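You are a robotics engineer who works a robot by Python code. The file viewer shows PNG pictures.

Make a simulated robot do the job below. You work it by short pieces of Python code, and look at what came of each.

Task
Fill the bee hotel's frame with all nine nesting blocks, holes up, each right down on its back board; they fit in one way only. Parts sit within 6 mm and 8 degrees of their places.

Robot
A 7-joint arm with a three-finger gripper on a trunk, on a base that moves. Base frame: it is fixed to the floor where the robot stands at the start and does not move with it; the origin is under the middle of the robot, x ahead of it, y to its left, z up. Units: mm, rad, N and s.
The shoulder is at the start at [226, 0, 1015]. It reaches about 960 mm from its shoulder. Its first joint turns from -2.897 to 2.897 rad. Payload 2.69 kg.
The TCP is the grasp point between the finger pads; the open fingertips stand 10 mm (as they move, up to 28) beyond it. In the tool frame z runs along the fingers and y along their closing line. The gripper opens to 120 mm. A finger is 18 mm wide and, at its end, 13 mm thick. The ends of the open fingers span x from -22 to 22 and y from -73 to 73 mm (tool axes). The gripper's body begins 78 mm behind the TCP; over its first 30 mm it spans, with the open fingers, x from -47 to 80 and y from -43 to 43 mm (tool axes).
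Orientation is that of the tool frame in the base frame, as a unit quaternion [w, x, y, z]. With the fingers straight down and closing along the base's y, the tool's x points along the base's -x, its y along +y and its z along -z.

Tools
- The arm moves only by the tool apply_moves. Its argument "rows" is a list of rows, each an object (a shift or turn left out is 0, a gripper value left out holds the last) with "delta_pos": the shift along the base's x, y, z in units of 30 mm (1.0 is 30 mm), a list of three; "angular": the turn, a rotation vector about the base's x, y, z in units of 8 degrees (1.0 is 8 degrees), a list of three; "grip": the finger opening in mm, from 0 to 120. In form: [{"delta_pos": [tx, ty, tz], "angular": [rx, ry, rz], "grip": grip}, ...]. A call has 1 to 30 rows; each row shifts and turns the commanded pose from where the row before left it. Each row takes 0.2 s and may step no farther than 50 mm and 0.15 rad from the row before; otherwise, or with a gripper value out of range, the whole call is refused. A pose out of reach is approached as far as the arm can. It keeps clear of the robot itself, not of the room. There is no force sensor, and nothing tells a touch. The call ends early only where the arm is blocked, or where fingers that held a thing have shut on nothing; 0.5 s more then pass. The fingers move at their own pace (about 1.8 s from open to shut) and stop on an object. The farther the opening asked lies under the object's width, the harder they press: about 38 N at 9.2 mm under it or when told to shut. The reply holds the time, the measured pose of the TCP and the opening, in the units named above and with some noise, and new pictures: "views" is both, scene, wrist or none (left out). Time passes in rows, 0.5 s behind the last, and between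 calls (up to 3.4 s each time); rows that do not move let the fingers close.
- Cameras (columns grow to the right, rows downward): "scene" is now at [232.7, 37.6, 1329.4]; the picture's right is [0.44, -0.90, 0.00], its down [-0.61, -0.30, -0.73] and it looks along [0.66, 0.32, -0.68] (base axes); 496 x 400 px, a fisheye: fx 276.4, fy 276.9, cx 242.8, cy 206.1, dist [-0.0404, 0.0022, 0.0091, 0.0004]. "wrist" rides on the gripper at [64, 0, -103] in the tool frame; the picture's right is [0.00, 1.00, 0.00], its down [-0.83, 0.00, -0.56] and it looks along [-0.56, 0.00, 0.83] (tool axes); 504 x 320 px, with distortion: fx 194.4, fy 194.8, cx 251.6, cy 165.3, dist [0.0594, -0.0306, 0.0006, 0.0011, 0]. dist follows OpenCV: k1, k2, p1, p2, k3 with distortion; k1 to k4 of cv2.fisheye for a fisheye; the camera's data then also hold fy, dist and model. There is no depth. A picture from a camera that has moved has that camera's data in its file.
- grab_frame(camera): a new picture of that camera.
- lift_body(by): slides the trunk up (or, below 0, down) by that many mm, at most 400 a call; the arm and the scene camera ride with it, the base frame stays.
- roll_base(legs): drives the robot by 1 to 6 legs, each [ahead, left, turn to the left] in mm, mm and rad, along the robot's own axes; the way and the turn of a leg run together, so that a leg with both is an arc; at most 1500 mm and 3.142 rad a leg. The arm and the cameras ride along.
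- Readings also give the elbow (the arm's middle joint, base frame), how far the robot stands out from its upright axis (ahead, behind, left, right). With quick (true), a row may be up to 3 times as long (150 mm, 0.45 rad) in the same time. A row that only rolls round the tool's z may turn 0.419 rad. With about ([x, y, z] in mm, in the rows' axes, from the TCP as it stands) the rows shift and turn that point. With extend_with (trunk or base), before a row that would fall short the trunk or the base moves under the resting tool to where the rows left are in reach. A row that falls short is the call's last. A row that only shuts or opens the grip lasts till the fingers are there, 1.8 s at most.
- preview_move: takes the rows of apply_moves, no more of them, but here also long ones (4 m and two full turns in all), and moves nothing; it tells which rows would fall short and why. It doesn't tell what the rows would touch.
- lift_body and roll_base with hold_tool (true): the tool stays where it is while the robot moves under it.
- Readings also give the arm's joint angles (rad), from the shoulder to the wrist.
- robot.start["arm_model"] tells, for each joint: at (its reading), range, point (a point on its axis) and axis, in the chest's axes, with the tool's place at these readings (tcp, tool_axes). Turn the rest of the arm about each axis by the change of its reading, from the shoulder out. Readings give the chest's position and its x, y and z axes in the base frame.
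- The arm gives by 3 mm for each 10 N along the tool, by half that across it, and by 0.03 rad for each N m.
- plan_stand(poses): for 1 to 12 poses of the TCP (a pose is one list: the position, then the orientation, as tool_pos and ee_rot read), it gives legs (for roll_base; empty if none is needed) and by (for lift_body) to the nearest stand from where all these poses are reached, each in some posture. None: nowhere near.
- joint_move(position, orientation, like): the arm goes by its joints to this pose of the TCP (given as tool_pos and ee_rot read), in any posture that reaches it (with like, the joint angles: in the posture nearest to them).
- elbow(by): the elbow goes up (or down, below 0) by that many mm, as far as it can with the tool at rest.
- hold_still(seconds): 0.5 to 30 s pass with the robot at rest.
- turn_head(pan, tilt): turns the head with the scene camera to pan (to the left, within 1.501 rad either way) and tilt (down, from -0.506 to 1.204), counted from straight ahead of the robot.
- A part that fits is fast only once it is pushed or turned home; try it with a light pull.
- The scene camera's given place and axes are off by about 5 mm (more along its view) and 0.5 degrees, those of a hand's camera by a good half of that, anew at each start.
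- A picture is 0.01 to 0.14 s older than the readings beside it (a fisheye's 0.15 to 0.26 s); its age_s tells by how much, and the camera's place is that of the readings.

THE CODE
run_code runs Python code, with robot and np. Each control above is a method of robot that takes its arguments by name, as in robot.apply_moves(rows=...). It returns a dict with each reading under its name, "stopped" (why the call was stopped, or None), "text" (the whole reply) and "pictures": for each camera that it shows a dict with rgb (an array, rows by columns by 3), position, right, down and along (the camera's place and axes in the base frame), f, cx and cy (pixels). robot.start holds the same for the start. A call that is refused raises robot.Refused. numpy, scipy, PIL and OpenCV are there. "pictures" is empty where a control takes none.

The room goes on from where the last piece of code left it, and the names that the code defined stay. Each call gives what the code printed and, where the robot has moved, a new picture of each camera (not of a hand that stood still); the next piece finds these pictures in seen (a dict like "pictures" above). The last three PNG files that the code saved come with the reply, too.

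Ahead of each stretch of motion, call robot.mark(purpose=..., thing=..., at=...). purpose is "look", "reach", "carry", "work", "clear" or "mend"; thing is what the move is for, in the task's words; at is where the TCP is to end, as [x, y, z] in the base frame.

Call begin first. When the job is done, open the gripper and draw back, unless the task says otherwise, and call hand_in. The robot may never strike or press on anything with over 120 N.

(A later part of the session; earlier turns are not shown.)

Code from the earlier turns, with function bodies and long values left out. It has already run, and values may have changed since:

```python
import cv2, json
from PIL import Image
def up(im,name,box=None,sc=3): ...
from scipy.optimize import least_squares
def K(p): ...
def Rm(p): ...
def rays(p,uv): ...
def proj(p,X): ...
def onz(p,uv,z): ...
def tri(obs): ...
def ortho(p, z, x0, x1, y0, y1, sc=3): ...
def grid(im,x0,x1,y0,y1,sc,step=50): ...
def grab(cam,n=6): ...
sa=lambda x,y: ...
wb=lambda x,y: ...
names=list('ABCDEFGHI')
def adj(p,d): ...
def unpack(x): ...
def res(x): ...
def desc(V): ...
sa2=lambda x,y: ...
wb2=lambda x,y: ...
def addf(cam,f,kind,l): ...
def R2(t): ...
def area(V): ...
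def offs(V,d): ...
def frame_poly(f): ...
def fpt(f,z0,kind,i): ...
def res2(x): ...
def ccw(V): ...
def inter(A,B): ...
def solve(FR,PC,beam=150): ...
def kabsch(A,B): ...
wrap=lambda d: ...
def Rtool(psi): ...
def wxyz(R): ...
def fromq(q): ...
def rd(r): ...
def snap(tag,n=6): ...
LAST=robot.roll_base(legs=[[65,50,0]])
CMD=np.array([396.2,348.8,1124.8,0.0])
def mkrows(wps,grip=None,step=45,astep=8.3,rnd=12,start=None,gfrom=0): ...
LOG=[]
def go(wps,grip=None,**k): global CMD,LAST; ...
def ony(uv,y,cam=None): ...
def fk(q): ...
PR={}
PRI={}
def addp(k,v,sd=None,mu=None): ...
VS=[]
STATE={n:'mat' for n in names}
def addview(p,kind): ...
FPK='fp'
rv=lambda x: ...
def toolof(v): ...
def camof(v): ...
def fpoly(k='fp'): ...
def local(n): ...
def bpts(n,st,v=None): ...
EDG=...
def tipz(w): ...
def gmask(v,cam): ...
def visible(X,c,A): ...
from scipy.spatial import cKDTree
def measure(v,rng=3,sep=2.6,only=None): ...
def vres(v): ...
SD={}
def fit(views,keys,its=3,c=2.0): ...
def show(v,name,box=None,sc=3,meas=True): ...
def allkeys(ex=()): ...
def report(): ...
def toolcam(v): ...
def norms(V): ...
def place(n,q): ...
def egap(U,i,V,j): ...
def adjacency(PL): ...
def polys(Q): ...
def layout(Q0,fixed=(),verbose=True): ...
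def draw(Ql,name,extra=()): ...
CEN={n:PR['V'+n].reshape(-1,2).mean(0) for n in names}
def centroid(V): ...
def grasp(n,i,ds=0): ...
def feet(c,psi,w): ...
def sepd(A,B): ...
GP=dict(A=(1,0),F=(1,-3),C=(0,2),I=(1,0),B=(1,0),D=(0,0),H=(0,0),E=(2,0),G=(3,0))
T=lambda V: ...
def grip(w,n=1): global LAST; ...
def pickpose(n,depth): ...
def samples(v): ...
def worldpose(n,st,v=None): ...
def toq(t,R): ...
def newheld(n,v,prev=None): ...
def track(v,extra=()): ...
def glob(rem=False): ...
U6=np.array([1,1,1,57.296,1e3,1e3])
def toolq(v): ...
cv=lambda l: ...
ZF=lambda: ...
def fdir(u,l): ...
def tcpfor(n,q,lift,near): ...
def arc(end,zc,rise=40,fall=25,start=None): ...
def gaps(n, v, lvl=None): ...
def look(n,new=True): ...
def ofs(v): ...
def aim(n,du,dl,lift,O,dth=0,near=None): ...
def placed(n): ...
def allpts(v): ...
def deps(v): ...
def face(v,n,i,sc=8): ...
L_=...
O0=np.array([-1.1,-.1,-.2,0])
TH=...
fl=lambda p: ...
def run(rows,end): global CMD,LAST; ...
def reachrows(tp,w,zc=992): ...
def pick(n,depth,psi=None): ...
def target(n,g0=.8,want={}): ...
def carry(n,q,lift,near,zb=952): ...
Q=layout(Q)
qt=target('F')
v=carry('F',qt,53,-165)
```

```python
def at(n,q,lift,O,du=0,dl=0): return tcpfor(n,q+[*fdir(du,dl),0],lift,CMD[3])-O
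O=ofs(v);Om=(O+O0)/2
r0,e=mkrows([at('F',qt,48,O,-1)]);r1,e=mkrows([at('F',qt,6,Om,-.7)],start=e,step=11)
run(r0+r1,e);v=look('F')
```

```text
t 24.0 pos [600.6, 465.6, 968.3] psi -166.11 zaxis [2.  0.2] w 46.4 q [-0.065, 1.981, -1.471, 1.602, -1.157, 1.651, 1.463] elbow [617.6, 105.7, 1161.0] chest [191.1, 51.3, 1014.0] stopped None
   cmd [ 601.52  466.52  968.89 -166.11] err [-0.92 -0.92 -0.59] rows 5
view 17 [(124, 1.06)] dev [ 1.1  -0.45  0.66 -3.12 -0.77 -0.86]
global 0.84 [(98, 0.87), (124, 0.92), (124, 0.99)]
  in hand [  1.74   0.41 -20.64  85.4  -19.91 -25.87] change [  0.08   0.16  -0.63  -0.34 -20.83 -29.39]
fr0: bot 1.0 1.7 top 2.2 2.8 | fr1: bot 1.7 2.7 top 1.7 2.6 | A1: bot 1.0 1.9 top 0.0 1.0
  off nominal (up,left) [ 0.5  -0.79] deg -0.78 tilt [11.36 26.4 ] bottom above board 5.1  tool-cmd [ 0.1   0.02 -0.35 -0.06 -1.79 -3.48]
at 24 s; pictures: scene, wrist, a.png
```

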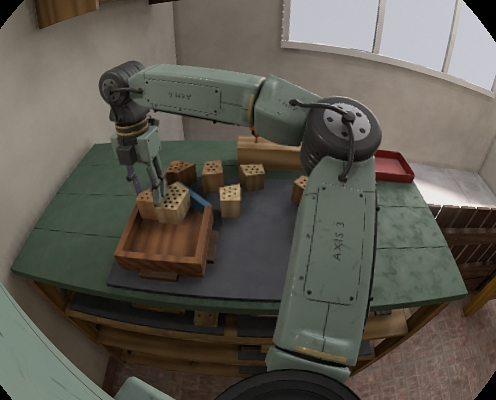

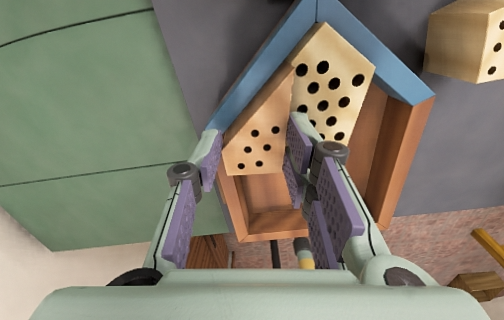

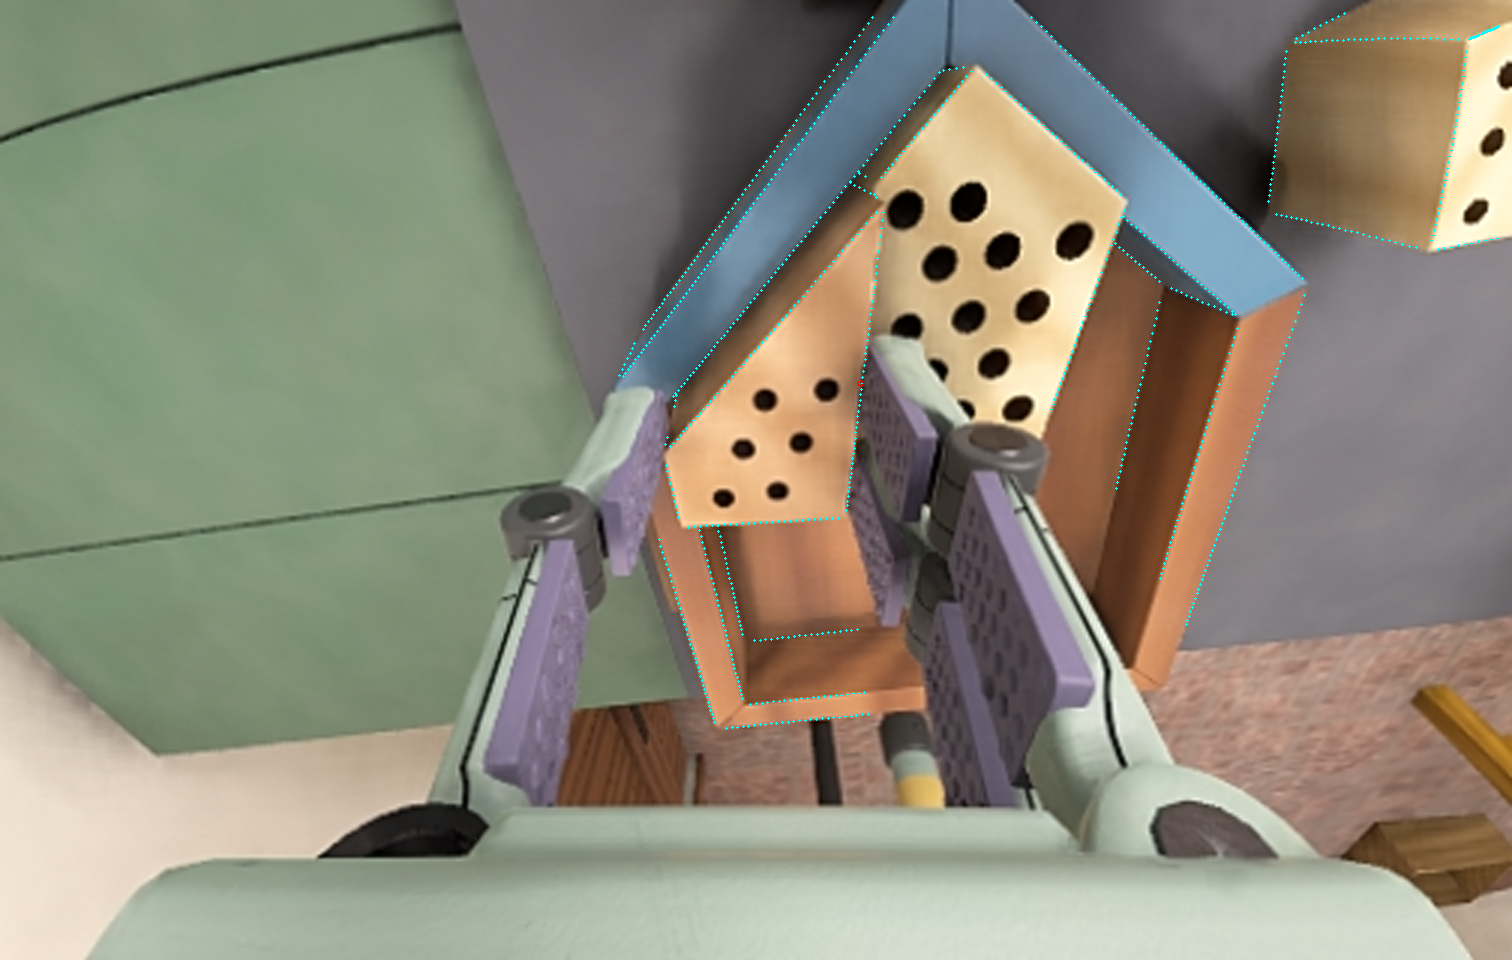

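```python
def holes(v,n):
    X=bpts(n,v['st'][n],v);X=X[:len(X)//2];uv=proj(camof(v),X.mean(0)+(X-X.mean(0))*.94)
    m=np.zeros(v['g'].shape[:2],np.uint8);cv2.fillPoly(m,[uv.round().astype(np.int32)],1);g=v['p']['fl'][...,0]
    bg=cv2.morphologyEx(g,cv2.MORPH_CLOSE,np.ones((19,19)));d=np.clip((.75-g/(bg+1))/.4,0,1)*m
    k,lab,stt,_=cv2.connectedComponentsWithStats((d>0).astype(np.uint8));yy,xx=np.indices(g.shape);o=[]
    for i in range(1,k):
        w=d*(lab==i)
        if w.sum()>12:o.append([(w*xx).sum()/w.sum(),(w*yy).sum()/w.sum()])
    return np.array(o)
def slip(v0,v1,n):
    a,b=holes(v0,n),holes(v1,n);d,i=cKDTree(b).query(a);return float(np.median(d))
def look(n):
    v0=[u for u in VS if u['st'][n]==STATE[n]][0];v=addview(snap(n),'w');k0=STATE[n];sl=slip(v0,v,n);print('  slip px %.2f'%sl)
    if sl>.35:
        k=newheld(n,v,k0);PRI[k]=(PRI[k][0],np.array([1,1,1,.02,.008,.008])*max(1,sl));track(v,[k]);glob();print('  in hand',PR[k]*U6,'change',(PR[k]-PR[k0])*U6)
    else: track(v);glob()
    gaps(n,v);show(v,'a.png');return v
print(slip(VS[15],VS[16],'F'),slip(VS[15],VS[17],'F'),slip(VS[9],VS[10],'A'),slip(VS[9],VS[12],'A'))
for i in(16,17): PR.pop(VS[i]['st']['F']);VS[i]['st']['F']=VS[15]['st']['F']
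STATE['F']=VS[15]['st']['F'];glob(True);gaps('F',v);print(PR[STATE['F']]*U6)
def placed(n):
    v=addview(snap(n+' placed'),'w');w=toq(*worldpose(n,STATE[n],v))
    k='u%s%d'%(n,v['id']);addp(k,np.r_[w[:2],ZF()+PR['h'+n][0],w[3],0,0],[3,3,3,.05,.003,.003]);v['st'][n]=k;track(v,[k]);gaps(n,v)
    q=PR[k]
    if abs(q[2]-ZF()-PR['h'+n][0])>1.3: STATE[n]=k;show(v,'a.png');print('NOT DOWN?');return v
    PR.pop(k);k='p%s%d'%(n,v['id']);addp(k,q[[0,1,3]],[3,3,.05]);v['st'][n]=k;STATE[n]=k;track(v,[k]);glob();gaps(n,v);show(v,'a.png');return v
def setdown(n,q,v,lift=-.2,op=9):
    O=ofs(v);go([at(n,q,lift+2,O),at(n,q,lift,O)],step=4)
    robot.mark(purpose='clear',thing=TH[n],at=fl(CMD));grip(LAST['gripper_width']+op);return placed(n)
qt=target('F',want={'fr0':.9,'A1':1.8,'fr1':.7});v=setdown('F',qt,v)
```

```text
0.059618309869495664 0.05418931062903638 0.06850409741490031 0.07137272311178056
global 0.86 [(97, 1.09), (124, 0.9), (125, 1.04)]
fr0: bot 1.9 2.4 top 2.2 2.7 | fr1: bot 1.6 2.2 top 1.7 2.2 | A1: bot 0.7 1.2 top 0.4 1.0
  off nominal (up,left) [ 0.51 -0.67] deg -0.49 tilt [4.01 4.23] bottom above board 5.4  tool-cmd [ 0.09  0.03 -0.35 -0.06 -1.77 -3.56]
[  1.74   0.3  -20.29  85.69  -7.47  -6.18]
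target F [0.74 0.64] -0.12 deg fr0 1.0 1.4; fr1 0.7 0.9; A1 2.1 2.2 {'A': 2.1}
t 24.8 pos [601.1, 465.1, 964.1] psi -165.64 zaxis [-1.7 -2.2] w 46.4 q [-0.068, 1.974, -1.477, 1.606, -1.164, 1.646, 1.457] elbow [619.0, 107.0, 1158.7] chest [190.9, 51.3, 1014.1] stopped None
   cmd [ 601.29  467.79  963.27 -165.74] err [-0.19 -2.69  0.83]
t 25.6 pos [601.1, 467.4, 962.3] psi -165.64 zaxis [-1.7 -2.2] w 55.6 q [-0.07, 1.974, -1.478, 1.606, -1.164, 1.644, 1.457] elbow [619.0, 107.0, 1158.7] chest [190.9, 51.2, 1014.0] stopped None
   err [-0.19 -0.39 -0.97]
view 18 [(125, 0.94)] dev [-0.24  0.46  0.37 -1.64 -1.99 -0.57]
fr0: bot 0.4 0.7 top 0.4 0.7 | fr1: bot 1.0 0.8 top 1.0 0.8 | A1: bot 2.9 2.6 top 2.8 2.6
  off nominal (up,left) [-0.1   1.32] deg 0.14 tilt [0.38 0.46] bottom above board -0.8  tool-cmd [-0.41  0.04 -0.35  0.07 -3.3  -2.17]
view 18 [(120, 0.96)] dev [-0.23  0.43  0.36 -1.53 -1.84 -0.7 ]
global 0.86 [(124, 0.86), (125, 1.06), (120, 0.95)]
fr0: bot 0.7 1.0 top 0.7 1.0 | fr1: bot 0.9 0.7 top 0.9 0.7 | A1: bot 2.6 2.4 top 2.6 2.4
  off nominal (up,left) [0.41 0.94] deg 0.15 tilt [-0.  0.] bottom above board 0.0  tool-cmd [-0.33 -0.09 -0.34  0.06 -2.67 -1.95]
at 26 s; pictures: scene, wrist, a.png
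```

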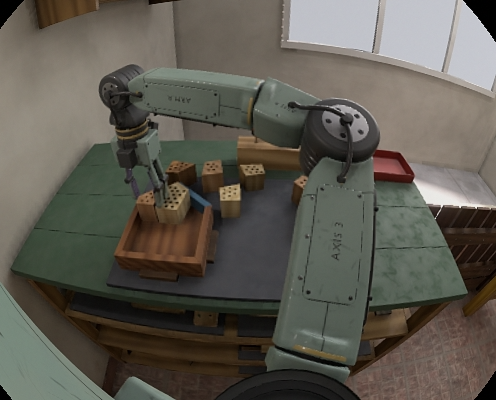

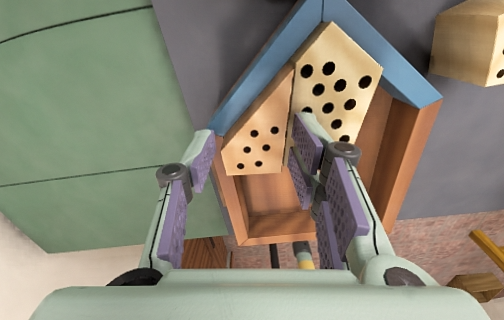

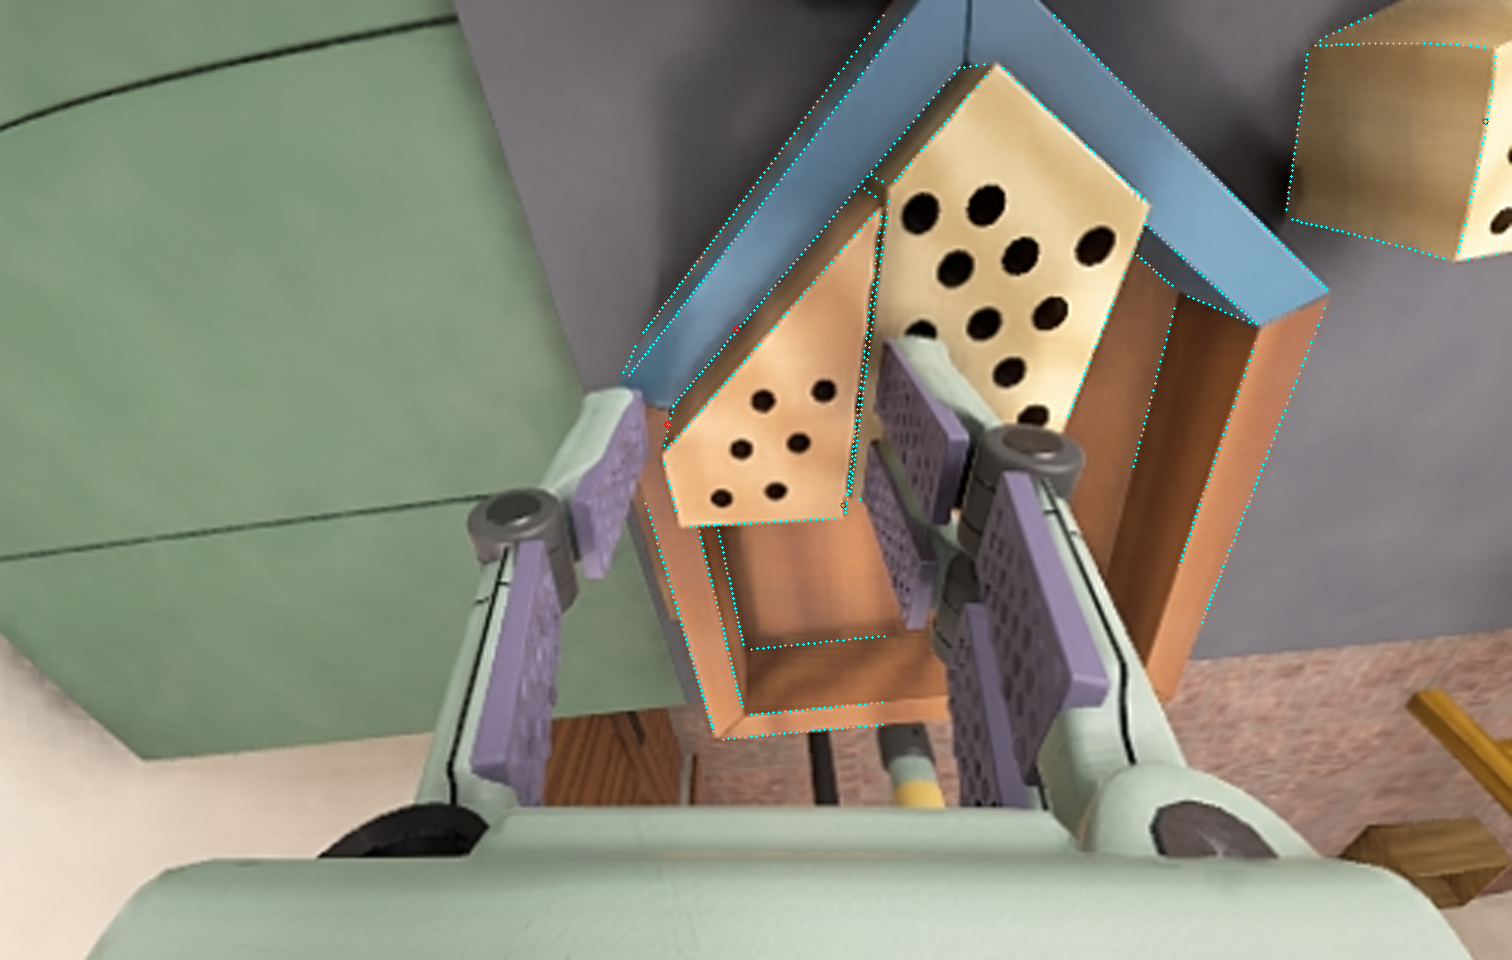

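```python
v=pick('C',10)
assert abs(LAST['gripper_width']-grasp('C',*GP['C'])['W'])<2.5 and tipz(51)+PR[STATE['C']][2]>6.5
Q=layout(Q);qt=target('C')
v=carry('C',qt+[*fdir(-3,0),0],53,12)
```

```text
C [733.92 487.71 948.15 -81.41] W 51.3
t 28.8 pos [733.3, 488.6, 948.9] psi -81.24 zaxis [4.1 1.7] w 66.4 q [-0.19, 1.82, -1.466, 1.14, -1.389, 1.765, -0.363] elbow [627.4, 152.7, 1107.3] chest [191.0, 51.2, 1014.0] stopped None
   cmd [733.92 487.71 948.15 -81.41] err [-0.62  0.89  0.75] rows 14
view 19 [(129, 1.61)] dev [ 0.61  0.07  0.18  0.09 -1.67  0.3 ]
  arrival error [1.36 1.17 0.96 0.19]
t 30.2 pos [733.0, 488.2, 948.8] psi -81.24 zaxis [6.9 2. ] w 51.7 q [-0.187, 1.82, -1.464, 1.145, -1.389, 1.765, -0.361] elbow [626.9, 151.2, 1109.0] chest [191.0, 51.2, 1014.0] stopped None
   err [-0.92  0.49  0.65]
view 20 [(124, 0.9)] dev [ 0.65 -0.17 -0.02  1.13 -1.45 -0.64]
global 0.88 [(120, 1.01), (129, 0.96), (124, 0.91)]
  in hand [  4.46  -0.01 -18.61  80.71  -6.86  -0.4 ] depth 9.0 moved [ 1.69  0.28 -0.27 -0.55  1.46 -0.87]
gap [1.21 0.  ] rms 0.18037194212992816
fr1-A0 1.3 1.2; fr2-A4 1.3 1.2; fr0-B3 1.3 1.0; fr4-B0 1.3 1.0; fr2-C3 1.0 1.1; fr3-C2 1.6 1.2; fr3-D0 1.2 1.2; fr4-D3 1.2 1.2; fr3-E0 1.2 1.2; fr0-F3 1.1 1.4; fr1-F2 1.3 1.3; fr4-H2 1.3 1.3; fr0-I3 0.8 1.6; A3-C0 1.2 1.3; A1-F1 1.3 1.3; A2-G1 1.2 1.1; A2-I2 1.3 1.4; B2-G3 1.0 1.0; B1-H1 1.1 1.2; B2-I0 2.0 0.8; C1-E1 1.0 1.2; D1-E3 1.3 1.1; D2-H3 1.1 1.2; E2-G0 1.2 1.1; E3-H0 1.1 1.1; F0-I2 1.2 1.3; G3-H0 1.3 1.3; G2-I1 1.4 0.9
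target C [ 0.08 -0.37] 0.05 deg fr2 0.8 0.8; fr3 1.2 0.8; A3 0.9 1.0 {'A': 0.9}
t 33.3 pos [628.4, 367.6, 1016.9] psi 13.09 zaxis [-4.7  5.5] w 51.7 q [0.171, 1.871, -1.199, 1.731, -1.197, 1.866, -1.696] elbow [630.6, 24.3, 1134.9] chest [191.0, 51.2, 1014.4] stopped None
   cmd [ 629.3   368.07 1016.19   12.8 ] err [-0.9  -0.47  0.71] rows 13
  slip px 0.11
view 21 [(159, 1.18)] dev [ 0.1   0.75  0.13 -0.29 -3.79 -2.92]
global 0.88 [(129, 0.93), (124, 0.98), (159, 0.88)]
fr2: bot 2.7 2.7 top 2.8 2.7 | fr3: bot 1.5 1.1 top 1.7 1.2 | A3: bot 1.0 1.1 top 0.8 0.9
  off nominal (up,left) [-2.19  0.02] deg 0.07 tilt [-3.07 -0.19] bottom above board 53.7  tool-cmd [-0.58  0.49  0.43  0.14  4.26  0.95]
at 33 s; pictures: scene, wrist, a.png
```

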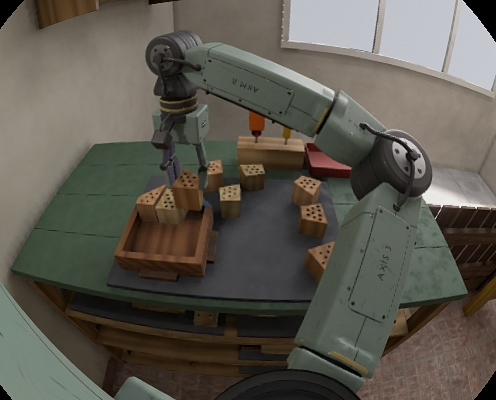

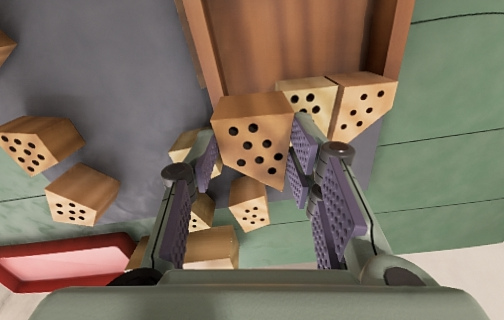

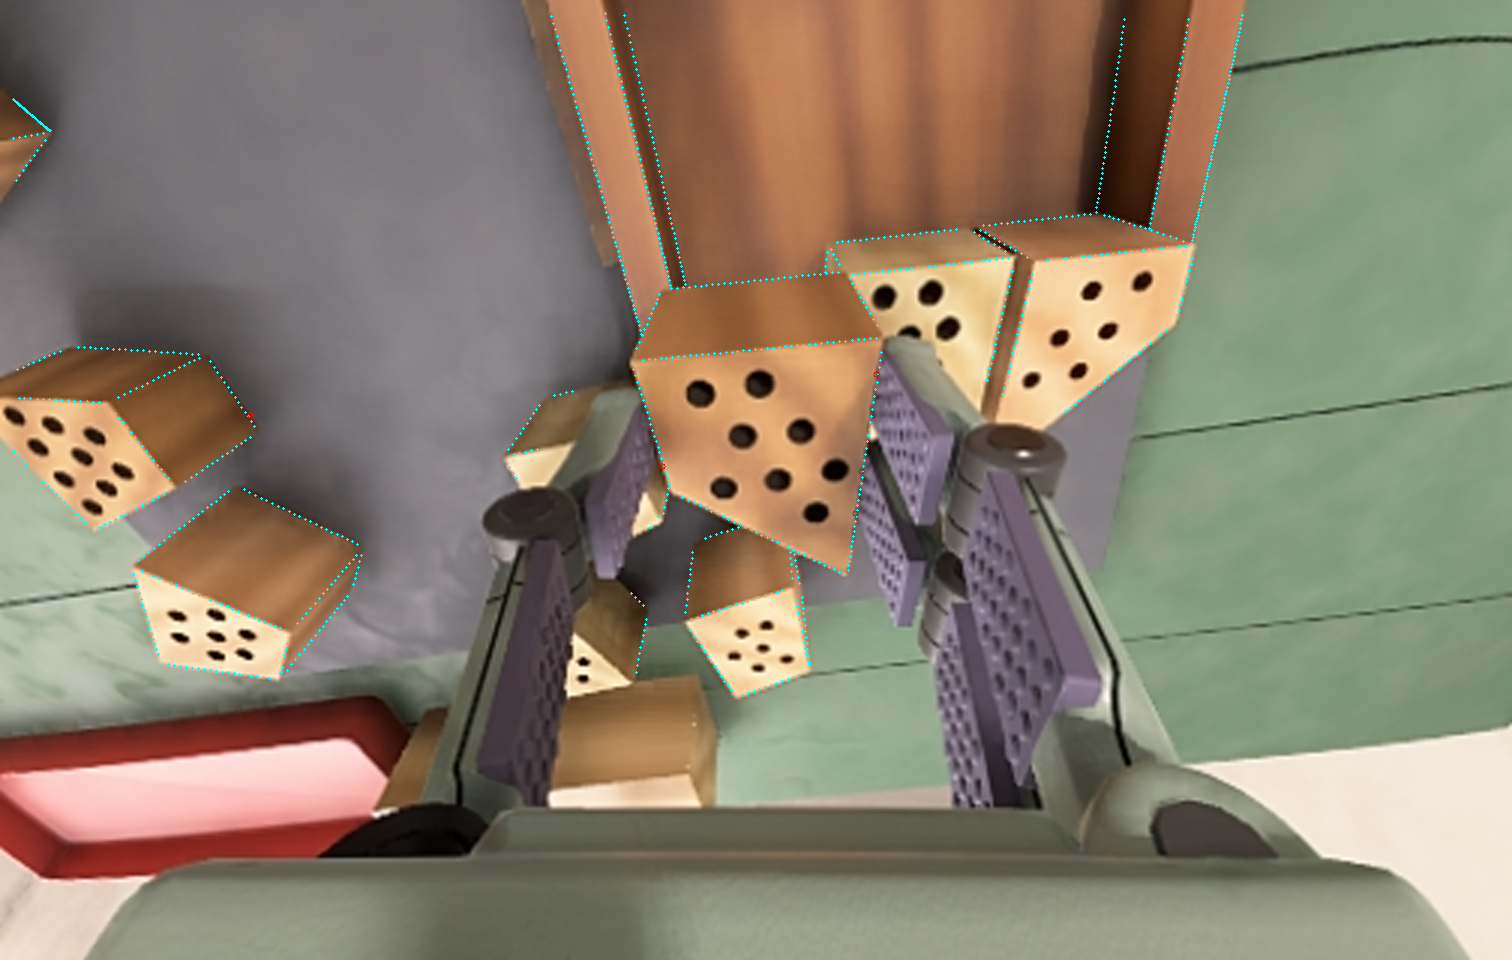

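```python
O0=np.array([-.5,.2,.2,.05])
def lower(n,q,v,du=0,dl=0,lift=6):
    O=ofs(v);Om=(O+O0)/2;l0=toq(*worldpose(n,STATE[n],v))[2]-PR['h'+n][0]-ZF()
    r0,e=mkrows([at(n,q,l0-5,O,du,dl)]);r1,e=mkrows([at(n,q,l0-16,Om,du,dl),at(n,q,24,Om,du*.8,dl*.8),at(n,q,lift,Om,du*.25,dl*.25)] if l0>42 else [at(n,q,26,Om,du,dl),at(n,q,lift,Om,du*.25,dl*.25)],start=e,step=11)
    run(r0+r1,e);v=look(n)
    assert abs(ofs(v)[2]-O0[2])<2,'held up'
    return v
qt=target('C',.7);v=lower('C',qt,v,-3);v=setdown('C',qt,v)
```

```text
target C [ 0.17 -0.47] 0.12 deg fr2 0.7 0.6; fr3 1.2 0.7; A3 0.9 0.9 {'A': 0.9}
t 34.8 pos [629.3, 367.7, 969.5] psi 12.97 zaxis [-4.4  3.5] w 51.7 q [0.204, 1.864, -1.304, 1.803, -1.215, 1.747, -1.696] elbow [631.3, 14.0, 1125.0] chest [191.0, 51.2, 1014.0] stopped None
   cmd [630.92 368.47 968.62  12.9 ] err [-1.62 -0.77  0.88] rows 5
  slip px 0.09
view 22 [(153, 1.32)] dev [ 0.48  1.03  0.05 -0.72 -0.59 -0.6 ]
global 0.91 [(124, 0.99), (159, 0.89), (153, 1.21)]
fr2: bot 2.0 1.9 top 1.7 1.6 | fr3: bot 1.7 1.4 top 1.5 1.2 | A3: bot 0.6 0.7 top 0.7 0.8
  off nominal (up,left) [-0.96 -0.13] deg 0.10 tilt [1.08 4.41] bottom above board 5.7  tool-cmd [-1.07  0.53  0.2  -0.01  2.76  3.45]
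t 35.4 pos [632.1, 368.9, 964.7] psi 12.97 zaxis [-6.6  5.3] w 51.7 q [0.206, 1.857, -1.312, 1.805, -1.223, 1.74, -1.7] elbow [631.4, 13.0, 1126.1] chest [190.9, 51.2, 1014.0] stopped None
   cmd [632.04 368.66 962.72  12.93] err [0.06 0.24 1.98]
t 35.9 pos [631.8, 368.8, 962.0] psi 12.97 zaxis [-4.7  5.5] w 60.8 q [0.208, 1.855, -1.312, 1.806, -1.225, 1.738, -1.7] elbow [630.7, 13.2, 1122.9] chest [191.0, 51.3, 1014.0] stopped None
   err [-0.24  0.14 -0.72]
view 23 [(154, 1.2)] dev [ 0.32 -0.03 -0.23 -0.67 -0.49 -0.71]
fr2: bot 0.2 0.3 top 0.1 0.2 | fr3: bot 0.6 0.4 top 0.6 0.4 | A3: bot 1.2 1.6 top 1.2 1.6
  off nominal (up,left) [ 0.19 -1.05] deg -0.14 tilt [-0.51  1.5 ] bottom above board -0.8  tool-cmd [-0.31  0.24 -0.14 -0.01  4.19  3.56]
view 23 [(154, 1.34)] dev [ 0.31 -0.04 -0.21 -0.58 -0.55 -0.69]
global 0.91 [(159, 0.88), (153, 1.05), (154, 1.06)]
fr2: bot 0.6 0.6 top 0.6 0.6 | fr3: bot 0.7 0.6 top 0.7 0.6 | A3: bot 1.5 1.6 top 1.5 1.6
  off nominal (up,left) [-0.26 -0.99] deg -0.00 tilt [-0.  0.] bottom above board 0.0  tool-cmd [-0.35  0.22 -0.11 -0.01  4.32  3.62]
at 36 s; pictures: scene, wrist, a.png
```

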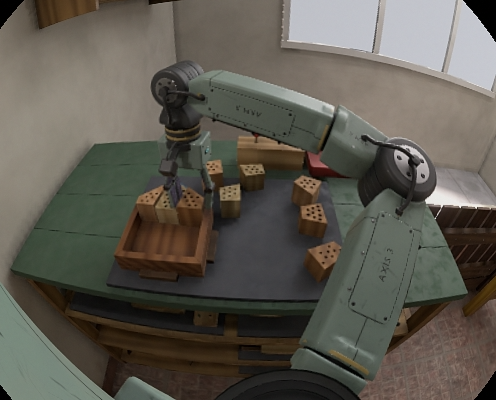

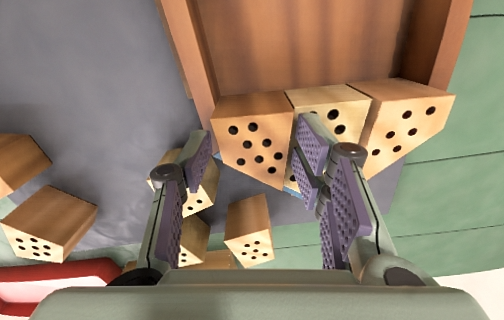

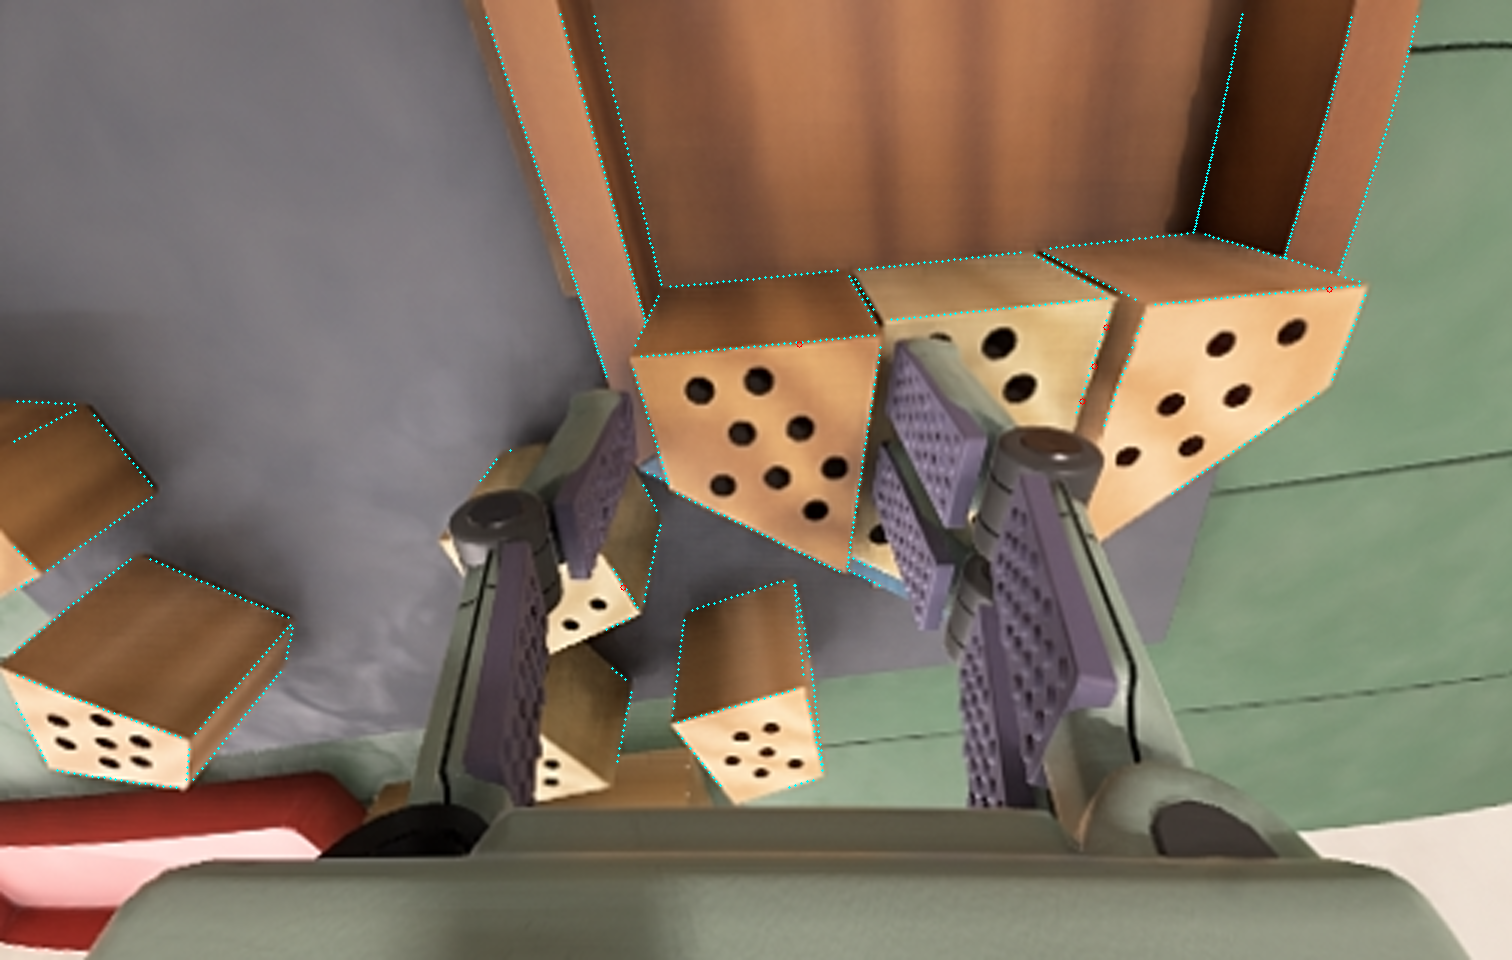

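```python
c6=camof(VS[6]);c3=camof(VS[3]);dn=np.array([np.cos(.4),np.sin(.4),0])
print('rack foot',onz(c6,[(270,168.5),(302,170)],868),onz(c6,[(270,168.5),(302,170)],868)@dn)
X=tri([(c6,np.array([286.5,143.5])),(c3,np.array([1342/3,627/3]))]);print('screwdriver',X,X[0]@dn,'E',np.r_[CEN['E'],0]@dn,'G',np.r_[CEN['G'],0]@dn,'D',np.r_[CEN['D'],0]@dn)
def recheck(vs,apply=False):
    ks={}
    for n in names:
        k0=STATE[n]
        if k0[0]=='p':
            k='p%sr%d'%(n,vs[-1]['id']);addp(k,PR[k0],[1,1,.02]);ks[n]=(k0,k)
            for u in vs:
                if u['st'][n]==k0:u['st'][n]=k
    for rng in(2.5,1.5):
        for u in vs: measure(u,rng)
        o=fit(vs,[k for _,k in ks.values()]+['c%d'%u['id'] for u in vs])
    for n,(k0,k) in ks.items():
        d=PR[k]-PR[k0];big=(np.abs(d)*[1,1,35]).max()>.45 and (np.abs(d)/SD[k]).max()>3
        print(' ',n,'shift (up,left)',R2(-PR[FPK][2])@d[:2],'deg %.2f'%np.degrees(d[2]),'+-',SD[k]*[1,1,57],'MOVED' if big else '')
        if big and apply: STATE[n]=k
        else:
            PR.pop(k)
            for u in vs:
                if u['st'][n]==k:u['st'][n]=k0
    print(o);glob()
recheck(VS[21:22]);recheck(VS[22:24])
glob(True);report()
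```

```text
rack foot [[914.55 298.97 868.  ]
 [952.34 212.42 868.  ]] [958.78 959.89]
screwdriver (array([977.33, 275.52, 926.12]), [array([-0. ,  0.1]), array([0.3, 0.2])]) 1007.4704592914796 E 870.2049245046841 G 814.229338769126 D 865.9025185149196
  A shift (up,left) [-0.18 -0.15] deg 0.22 +- [0.13 0.11 0.18] 
  C shift (up,left) [0. 0.] deg 0.00 +- [1.   1.   1.14] 
  F shift (up,left) [-0.22  0.04] deg 0.07 +- [0.13 0.05 0.12] 
[(155, 0.89)]
global 0.91 [(155, 0.92), (153, 0.99), (154, 1.11)]
  A shift (up,left) [-0.29 -0.21] deg -0.26 +- [0.08 0.08 0.12] 
  C shift (up,left) [-0.17  0.  ] deg 0.01 +- [0.07 0.04 0.08] 
  F shift (up,left) [-0.21 -0.01] deg 0.00 +- [0.08 0.03 0.06] 
[(152, 0.93), (155, 1.03)]
global 0.91 [(155, 0.91), (152, 1.0), (155, 1.1)]
global 0.9 [(156, 0.87), (152, 1.07), (154, 1.1)]
z0 [873.83] +- [0.46]
fp [495.09 366.81  23.08] +- [0.14 0.14 0.04]
fs [151.67 136.07 201.95  14.04  44.71  13.88] +- [0.11 0.11 0.15 0.02 0.08 0.05]
mw [ 2.   -2.11  1.42 -4.6  -1.75 -9.88] +- [0.13 0.13 0.37 0.36 0.69 0.83]
ms [-1.71  3.4   0.25 -1.61  8.3  -3.86] +- [0.59 0.84 1.66 2.52 3.03 0.83]
iw [-0.33  0.33 -0.64 -0.44  0.34 -0.  ] +- [0.17 0.27 0.05 0.23 0.51 0.22]
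is [-0.84  1.87  0.19  0.06  1.3   0.31] +- [0.7  1.1  0.81 0.65 2.26 1.98]
bw [0.07] +- [0.01]
bs [0.12] +- [0.01]
tp [0.] +- [0.04]
A [46.92] [0.08] [627.02 225.89] [25.35 74.54 50.13 67.58 42.87] [ 97.85 140.1   85.76  96.44 119.85] 4182
B [52.87] [0.08] [706.75 318.71] [57.   49.6  43.48 43.01] [ 90.01  73.87 100.01  96.11] 2287
C [56.73] [0.09] [733.29 485.19] [66.69 53.66 34.3  53.9 ] [ 60.07  83.44  85.46 131.03] 2475
D [56.95] [0.09] [770.4  403.16] [58.74 41.24 55.89 52.88] [ 90.03  84.23 108.02  77.73] 2649
E [50.96] [0.1] [814.52 310.78] [39.14 58.35 49.91 48.41] [96.05 94.58 73.84 95.54] 2341
F [54.92] [0.08] [747.66 237.2 ] [43.13 73.14 71.31 22.04] [ 94.1   94.04  40.32 131.53] 2162
G [59.03] [0.09] [813.72 168.45] [49.76 35.94 60.5  60.97] [ 85.06 106.18  99.52  69.25] 2583
H [46.94] [0.08] [735.06 131.81] [63.31 49.51 36.97 55.8 ] [ 71.28  79.92 106.45 102.35] 2551
I [48.62] [0.13] [640.85  72.49] [39.23 59.43 52.63 67.8 ] [ 81.42 111.89  81.17  85.51] 2860
gap 1.2199742890326686 (array([136.07, 100.46, 100.46, 136.07, 151.67]), array([ 90.  , 130.98,  98.03, 130.98,  90.  ]), 25634)
at 36 s; pictures: none, as the robot has not moved
```

```python
def okgrip(n,dmin=6.5):
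    W=grasp(n,*GP[n])['W'];assert abs(LAST['gripper_width']-W)<2.5 and tipz(W)+PR[STATE[n]][2]>dmin
GP['E']=(2,0)
v=pick('E',14,45);okgrip('E')
Q=layout(Q,verbose=False);qt=target('E',.6)
v=carry('E',qt+[*fdir(-3.5,2.5),0],63,34,zb=960)
```

```text
E [816.65 310.12 937.93  45.69] W 55.1
t 38.3 pos [816.7, 310.3, 936.8] psi 45.80 zaxis [-3.7 -1.6] w 69.5 q [0.229, 1.782, -1.412, 1.339, -1.395, 1.773, -2.796] elbow [639.6, 5.5, 1093.7] chest [191.0, 51.2, 1014.6] stopped None
   cmd [816.65 310.12 937.93  45.69] err [ 0.05  0.18 -1.13] rows 9
view 24 [(97, 1.04)] dev [-0.1  -0.48  0.74 -0.57 -1.51 -0.85]
  arrival error [ 0.73 -0.46  0.37 -0.03]
t 39.2 pos [816.5, 310.4, 937.1] psi 45.80 zaxis [-3.7 -1.6] w 55.6 q [0.229, 1.782, -1.412, 1.34, -1.395, 1.773, -2.796] elbow [639.6, 5.5, 1093.7] chest [191.0, 51.2, 1014.6] stopped None
   err [-0.15  0.28 -0.83]
view 25 [(97, 0.82)] dev [-0.16 -0.41  0.95 -0.31 -0.88 -0.98]
global 0.91 [(154, 1.09), (97, 0.89), (97, 0.75)]
  in hand [ -1.95   1.31 -14.83 -45.4    2.    -3.76] depth 12.5 moved [ 0.58 -0.2  -0.51  0.32  1.66  1.78]
target E [ 0.49 -0.62] 0.12 deg fr3 0.7 0.5; C1 0.5 0.7 {'A': 0.9, 'C': 0.5}
t 41.7 pos [585.0, 353.1, 1016.5] psi 34.55 zaxis [-4.4  0.7] w 55.6 q [0.243, 1.957, -1.21, 1.871, -1.08, 1.772, -1.995] elbow [618.3, 4.1, 1166.0] chest [191.0, 51.3, 1014.6] stopped None
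   cmd [ 586.65  353.78 1016.17   34.4 ] err [-1.65 -0.68  0.33] rows 10
  slip px 0.05
view 26 [(118, 1.11)] dev [-0.29  0.44  0.58 -3.34 -7.01  4.01]
global 0.92 [(97, 0.83), (97, 0.82), (118, 0.97)]
fr3: bot 3.5 2.9 top 3.2 2.6 | C1: bot 5.8 5.5 top 5.9 5.6
  off nominal (up,left) [-4.48  1.59] deg 0.64 tilt [6.83 0.15] bottom above board 63.0  tool-cmd [-1.79 -0.63  0.25  0.39 -2.56 -1.6 ]
at 42 s; pictures: scene, wrist, a.png
```

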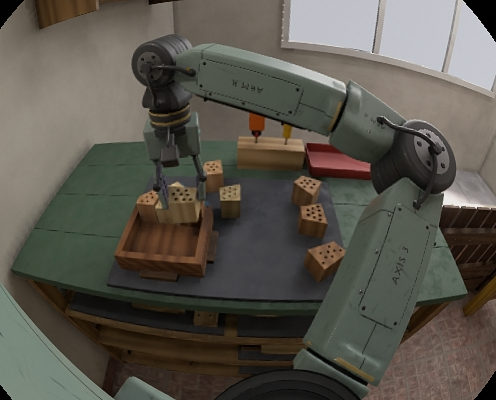

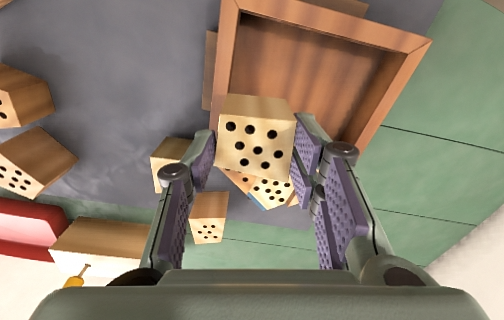

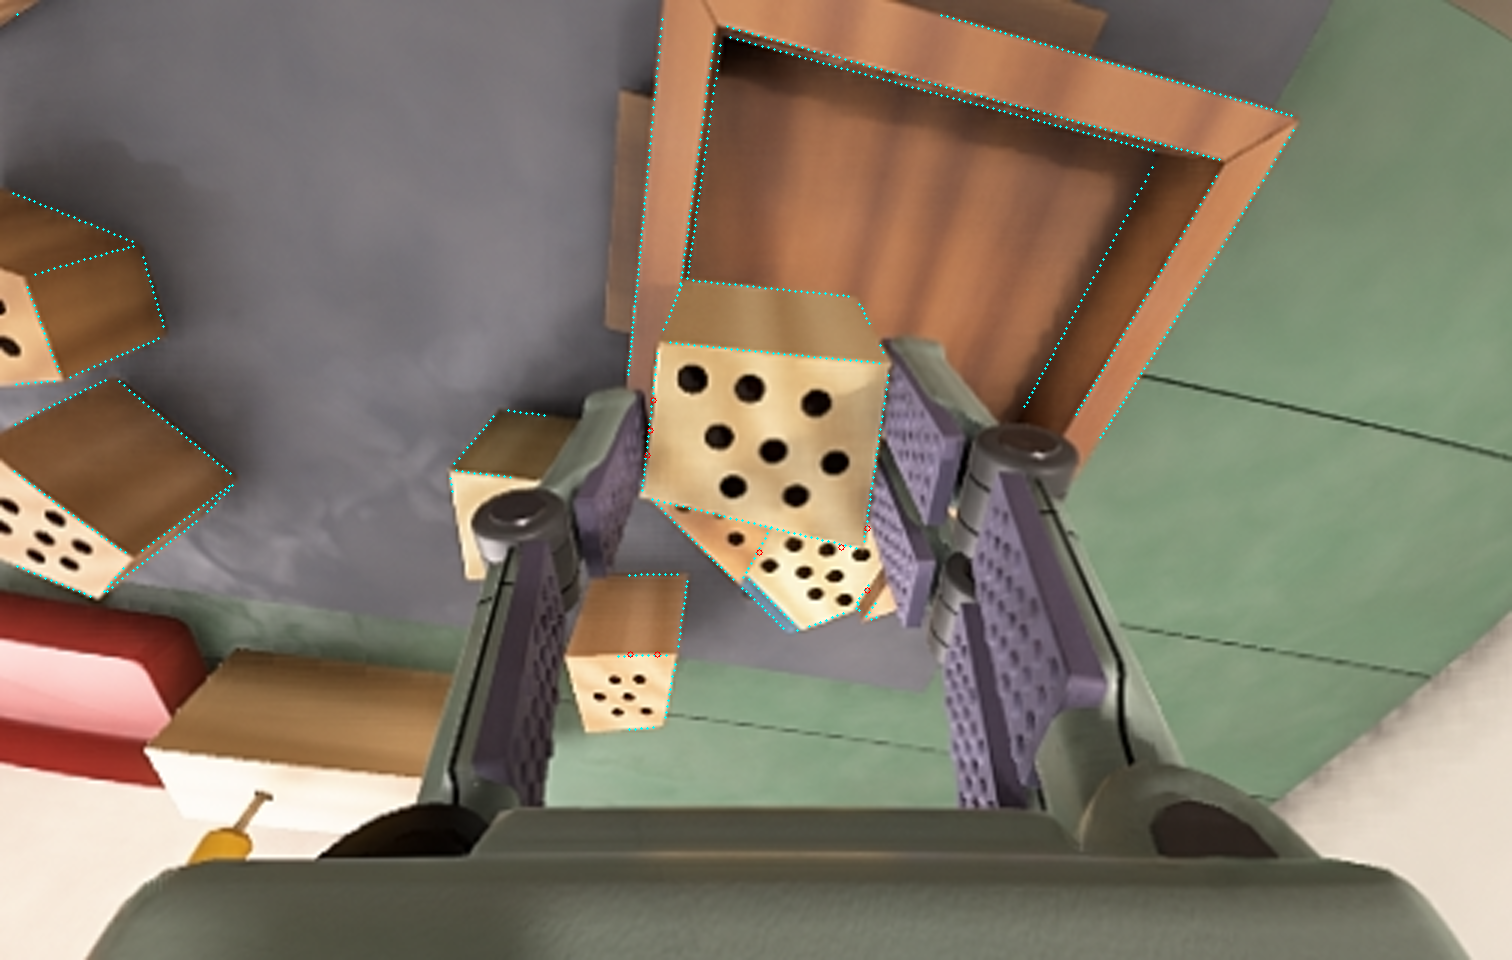

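```python
qt=target('E',.6);v=lower('E',qt,v,-3.5,2.5);v=setdown('E',qt,v)
```

```text
target E [ 0.48 -0.67] 0.15 deg fr3 0.8 0.5; C1 0.5 0.7 {'A': 0.9, 'C': 0.5}
t 43.3 pos [590.8, 353.2, 959.1] psi 34.08 zaxis [-8.8  1.5] w 55.6 q [0.258, 1.899, -1.302, 1.948, -1.157, 1.682, -1.977] elbow [627.2, -4.5, 1142.8] chest [191.0, 51.3, 1014.1] stopped None
   cmd [590.42 353.41 959.19  34.08] err [ 0.38 -0.21 -0.09] rows 6
  slip px 0.05
view 27 [(96, 1.31)] dev [-0.06  0.23  0.35 -0.02  0.34 -0.34]
global 0.94 [(97, 0.87), (118, 1.03), (96, 1.15)]
fr3: bot 2.5 2.3 top 1.5 1.4 | C1: bot 0.5 1.1 top 0.1 0.7
  off nominal (up,left) [0.69 0.14] deg -0.14 tilt [14.3  12.86] bottom above board 5.7  tool-cmd [-0.1   0.3   0.01 -0.08  1.72  9.48]
t 44.1 pos [590.5, 353.1, 953.6] psi 34.70 zaxis [-8.8  1.4] w 55.6 q [0.26, 1.892, -1.309, 1.957, -1.168, 1.676, -1.984] elbow [627.9, -1.7, 1135.5] chest [191.0, 51.2, 1014.1] stopped None
   cmd [590.4  352.62 953.33  34.37] err [0.1  0.48 0.27]
t 44.6 pos [590.5, 353.1, 953.3] psi 34.70 zaxis [-8.8  1.4] w 64.0 q [0.262, 1.892, -1.311, 1.957, -1.168, 1.676, -1.984] elbow [627.9, -1.7, 1135.5] chest [191.0, 51.2, 1014.1] stopped None
   err [ 0.1   0.48 -0.03]
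view 28 [(99, 1.13)] dev [-0.18 -0.66 -0.19  1.73 -0.82 -1.45]
fr3: bot 0.8 0.6 top 0.7 0.5 | C1: bot -0.2 0.3 top -0.3 0.2
  off nominal (up,left) [ 1.09 -0.74] deg -0.06 tilt [1.58 3.48] bottom above board -1.1  tool-cmd [ 0.02 -0.03 -0.07  0.15  3.35  7.94]
view 28 [(102, 1.22)] dev [-0.21 -0.64 -0.1   1.32 -1.33 -1.47]
global 0.95 [(118, 0.99), (96, 1.2), (102, 1.15)]
fr3: bot 0.6 0.6 top 0.6 0.6 | C1: bot 0.0 0.9 top 0.0 0.9
  off nominal (up,left) [ 0.76 -0.79] deg -0.37 tilt [-0.  0.] bottom above board 0.0  tool-cmd [-0.02  0.07  0.08  0.16  2.4   7.48]
at 45 s; pictures: scene, wrist, a.png
```

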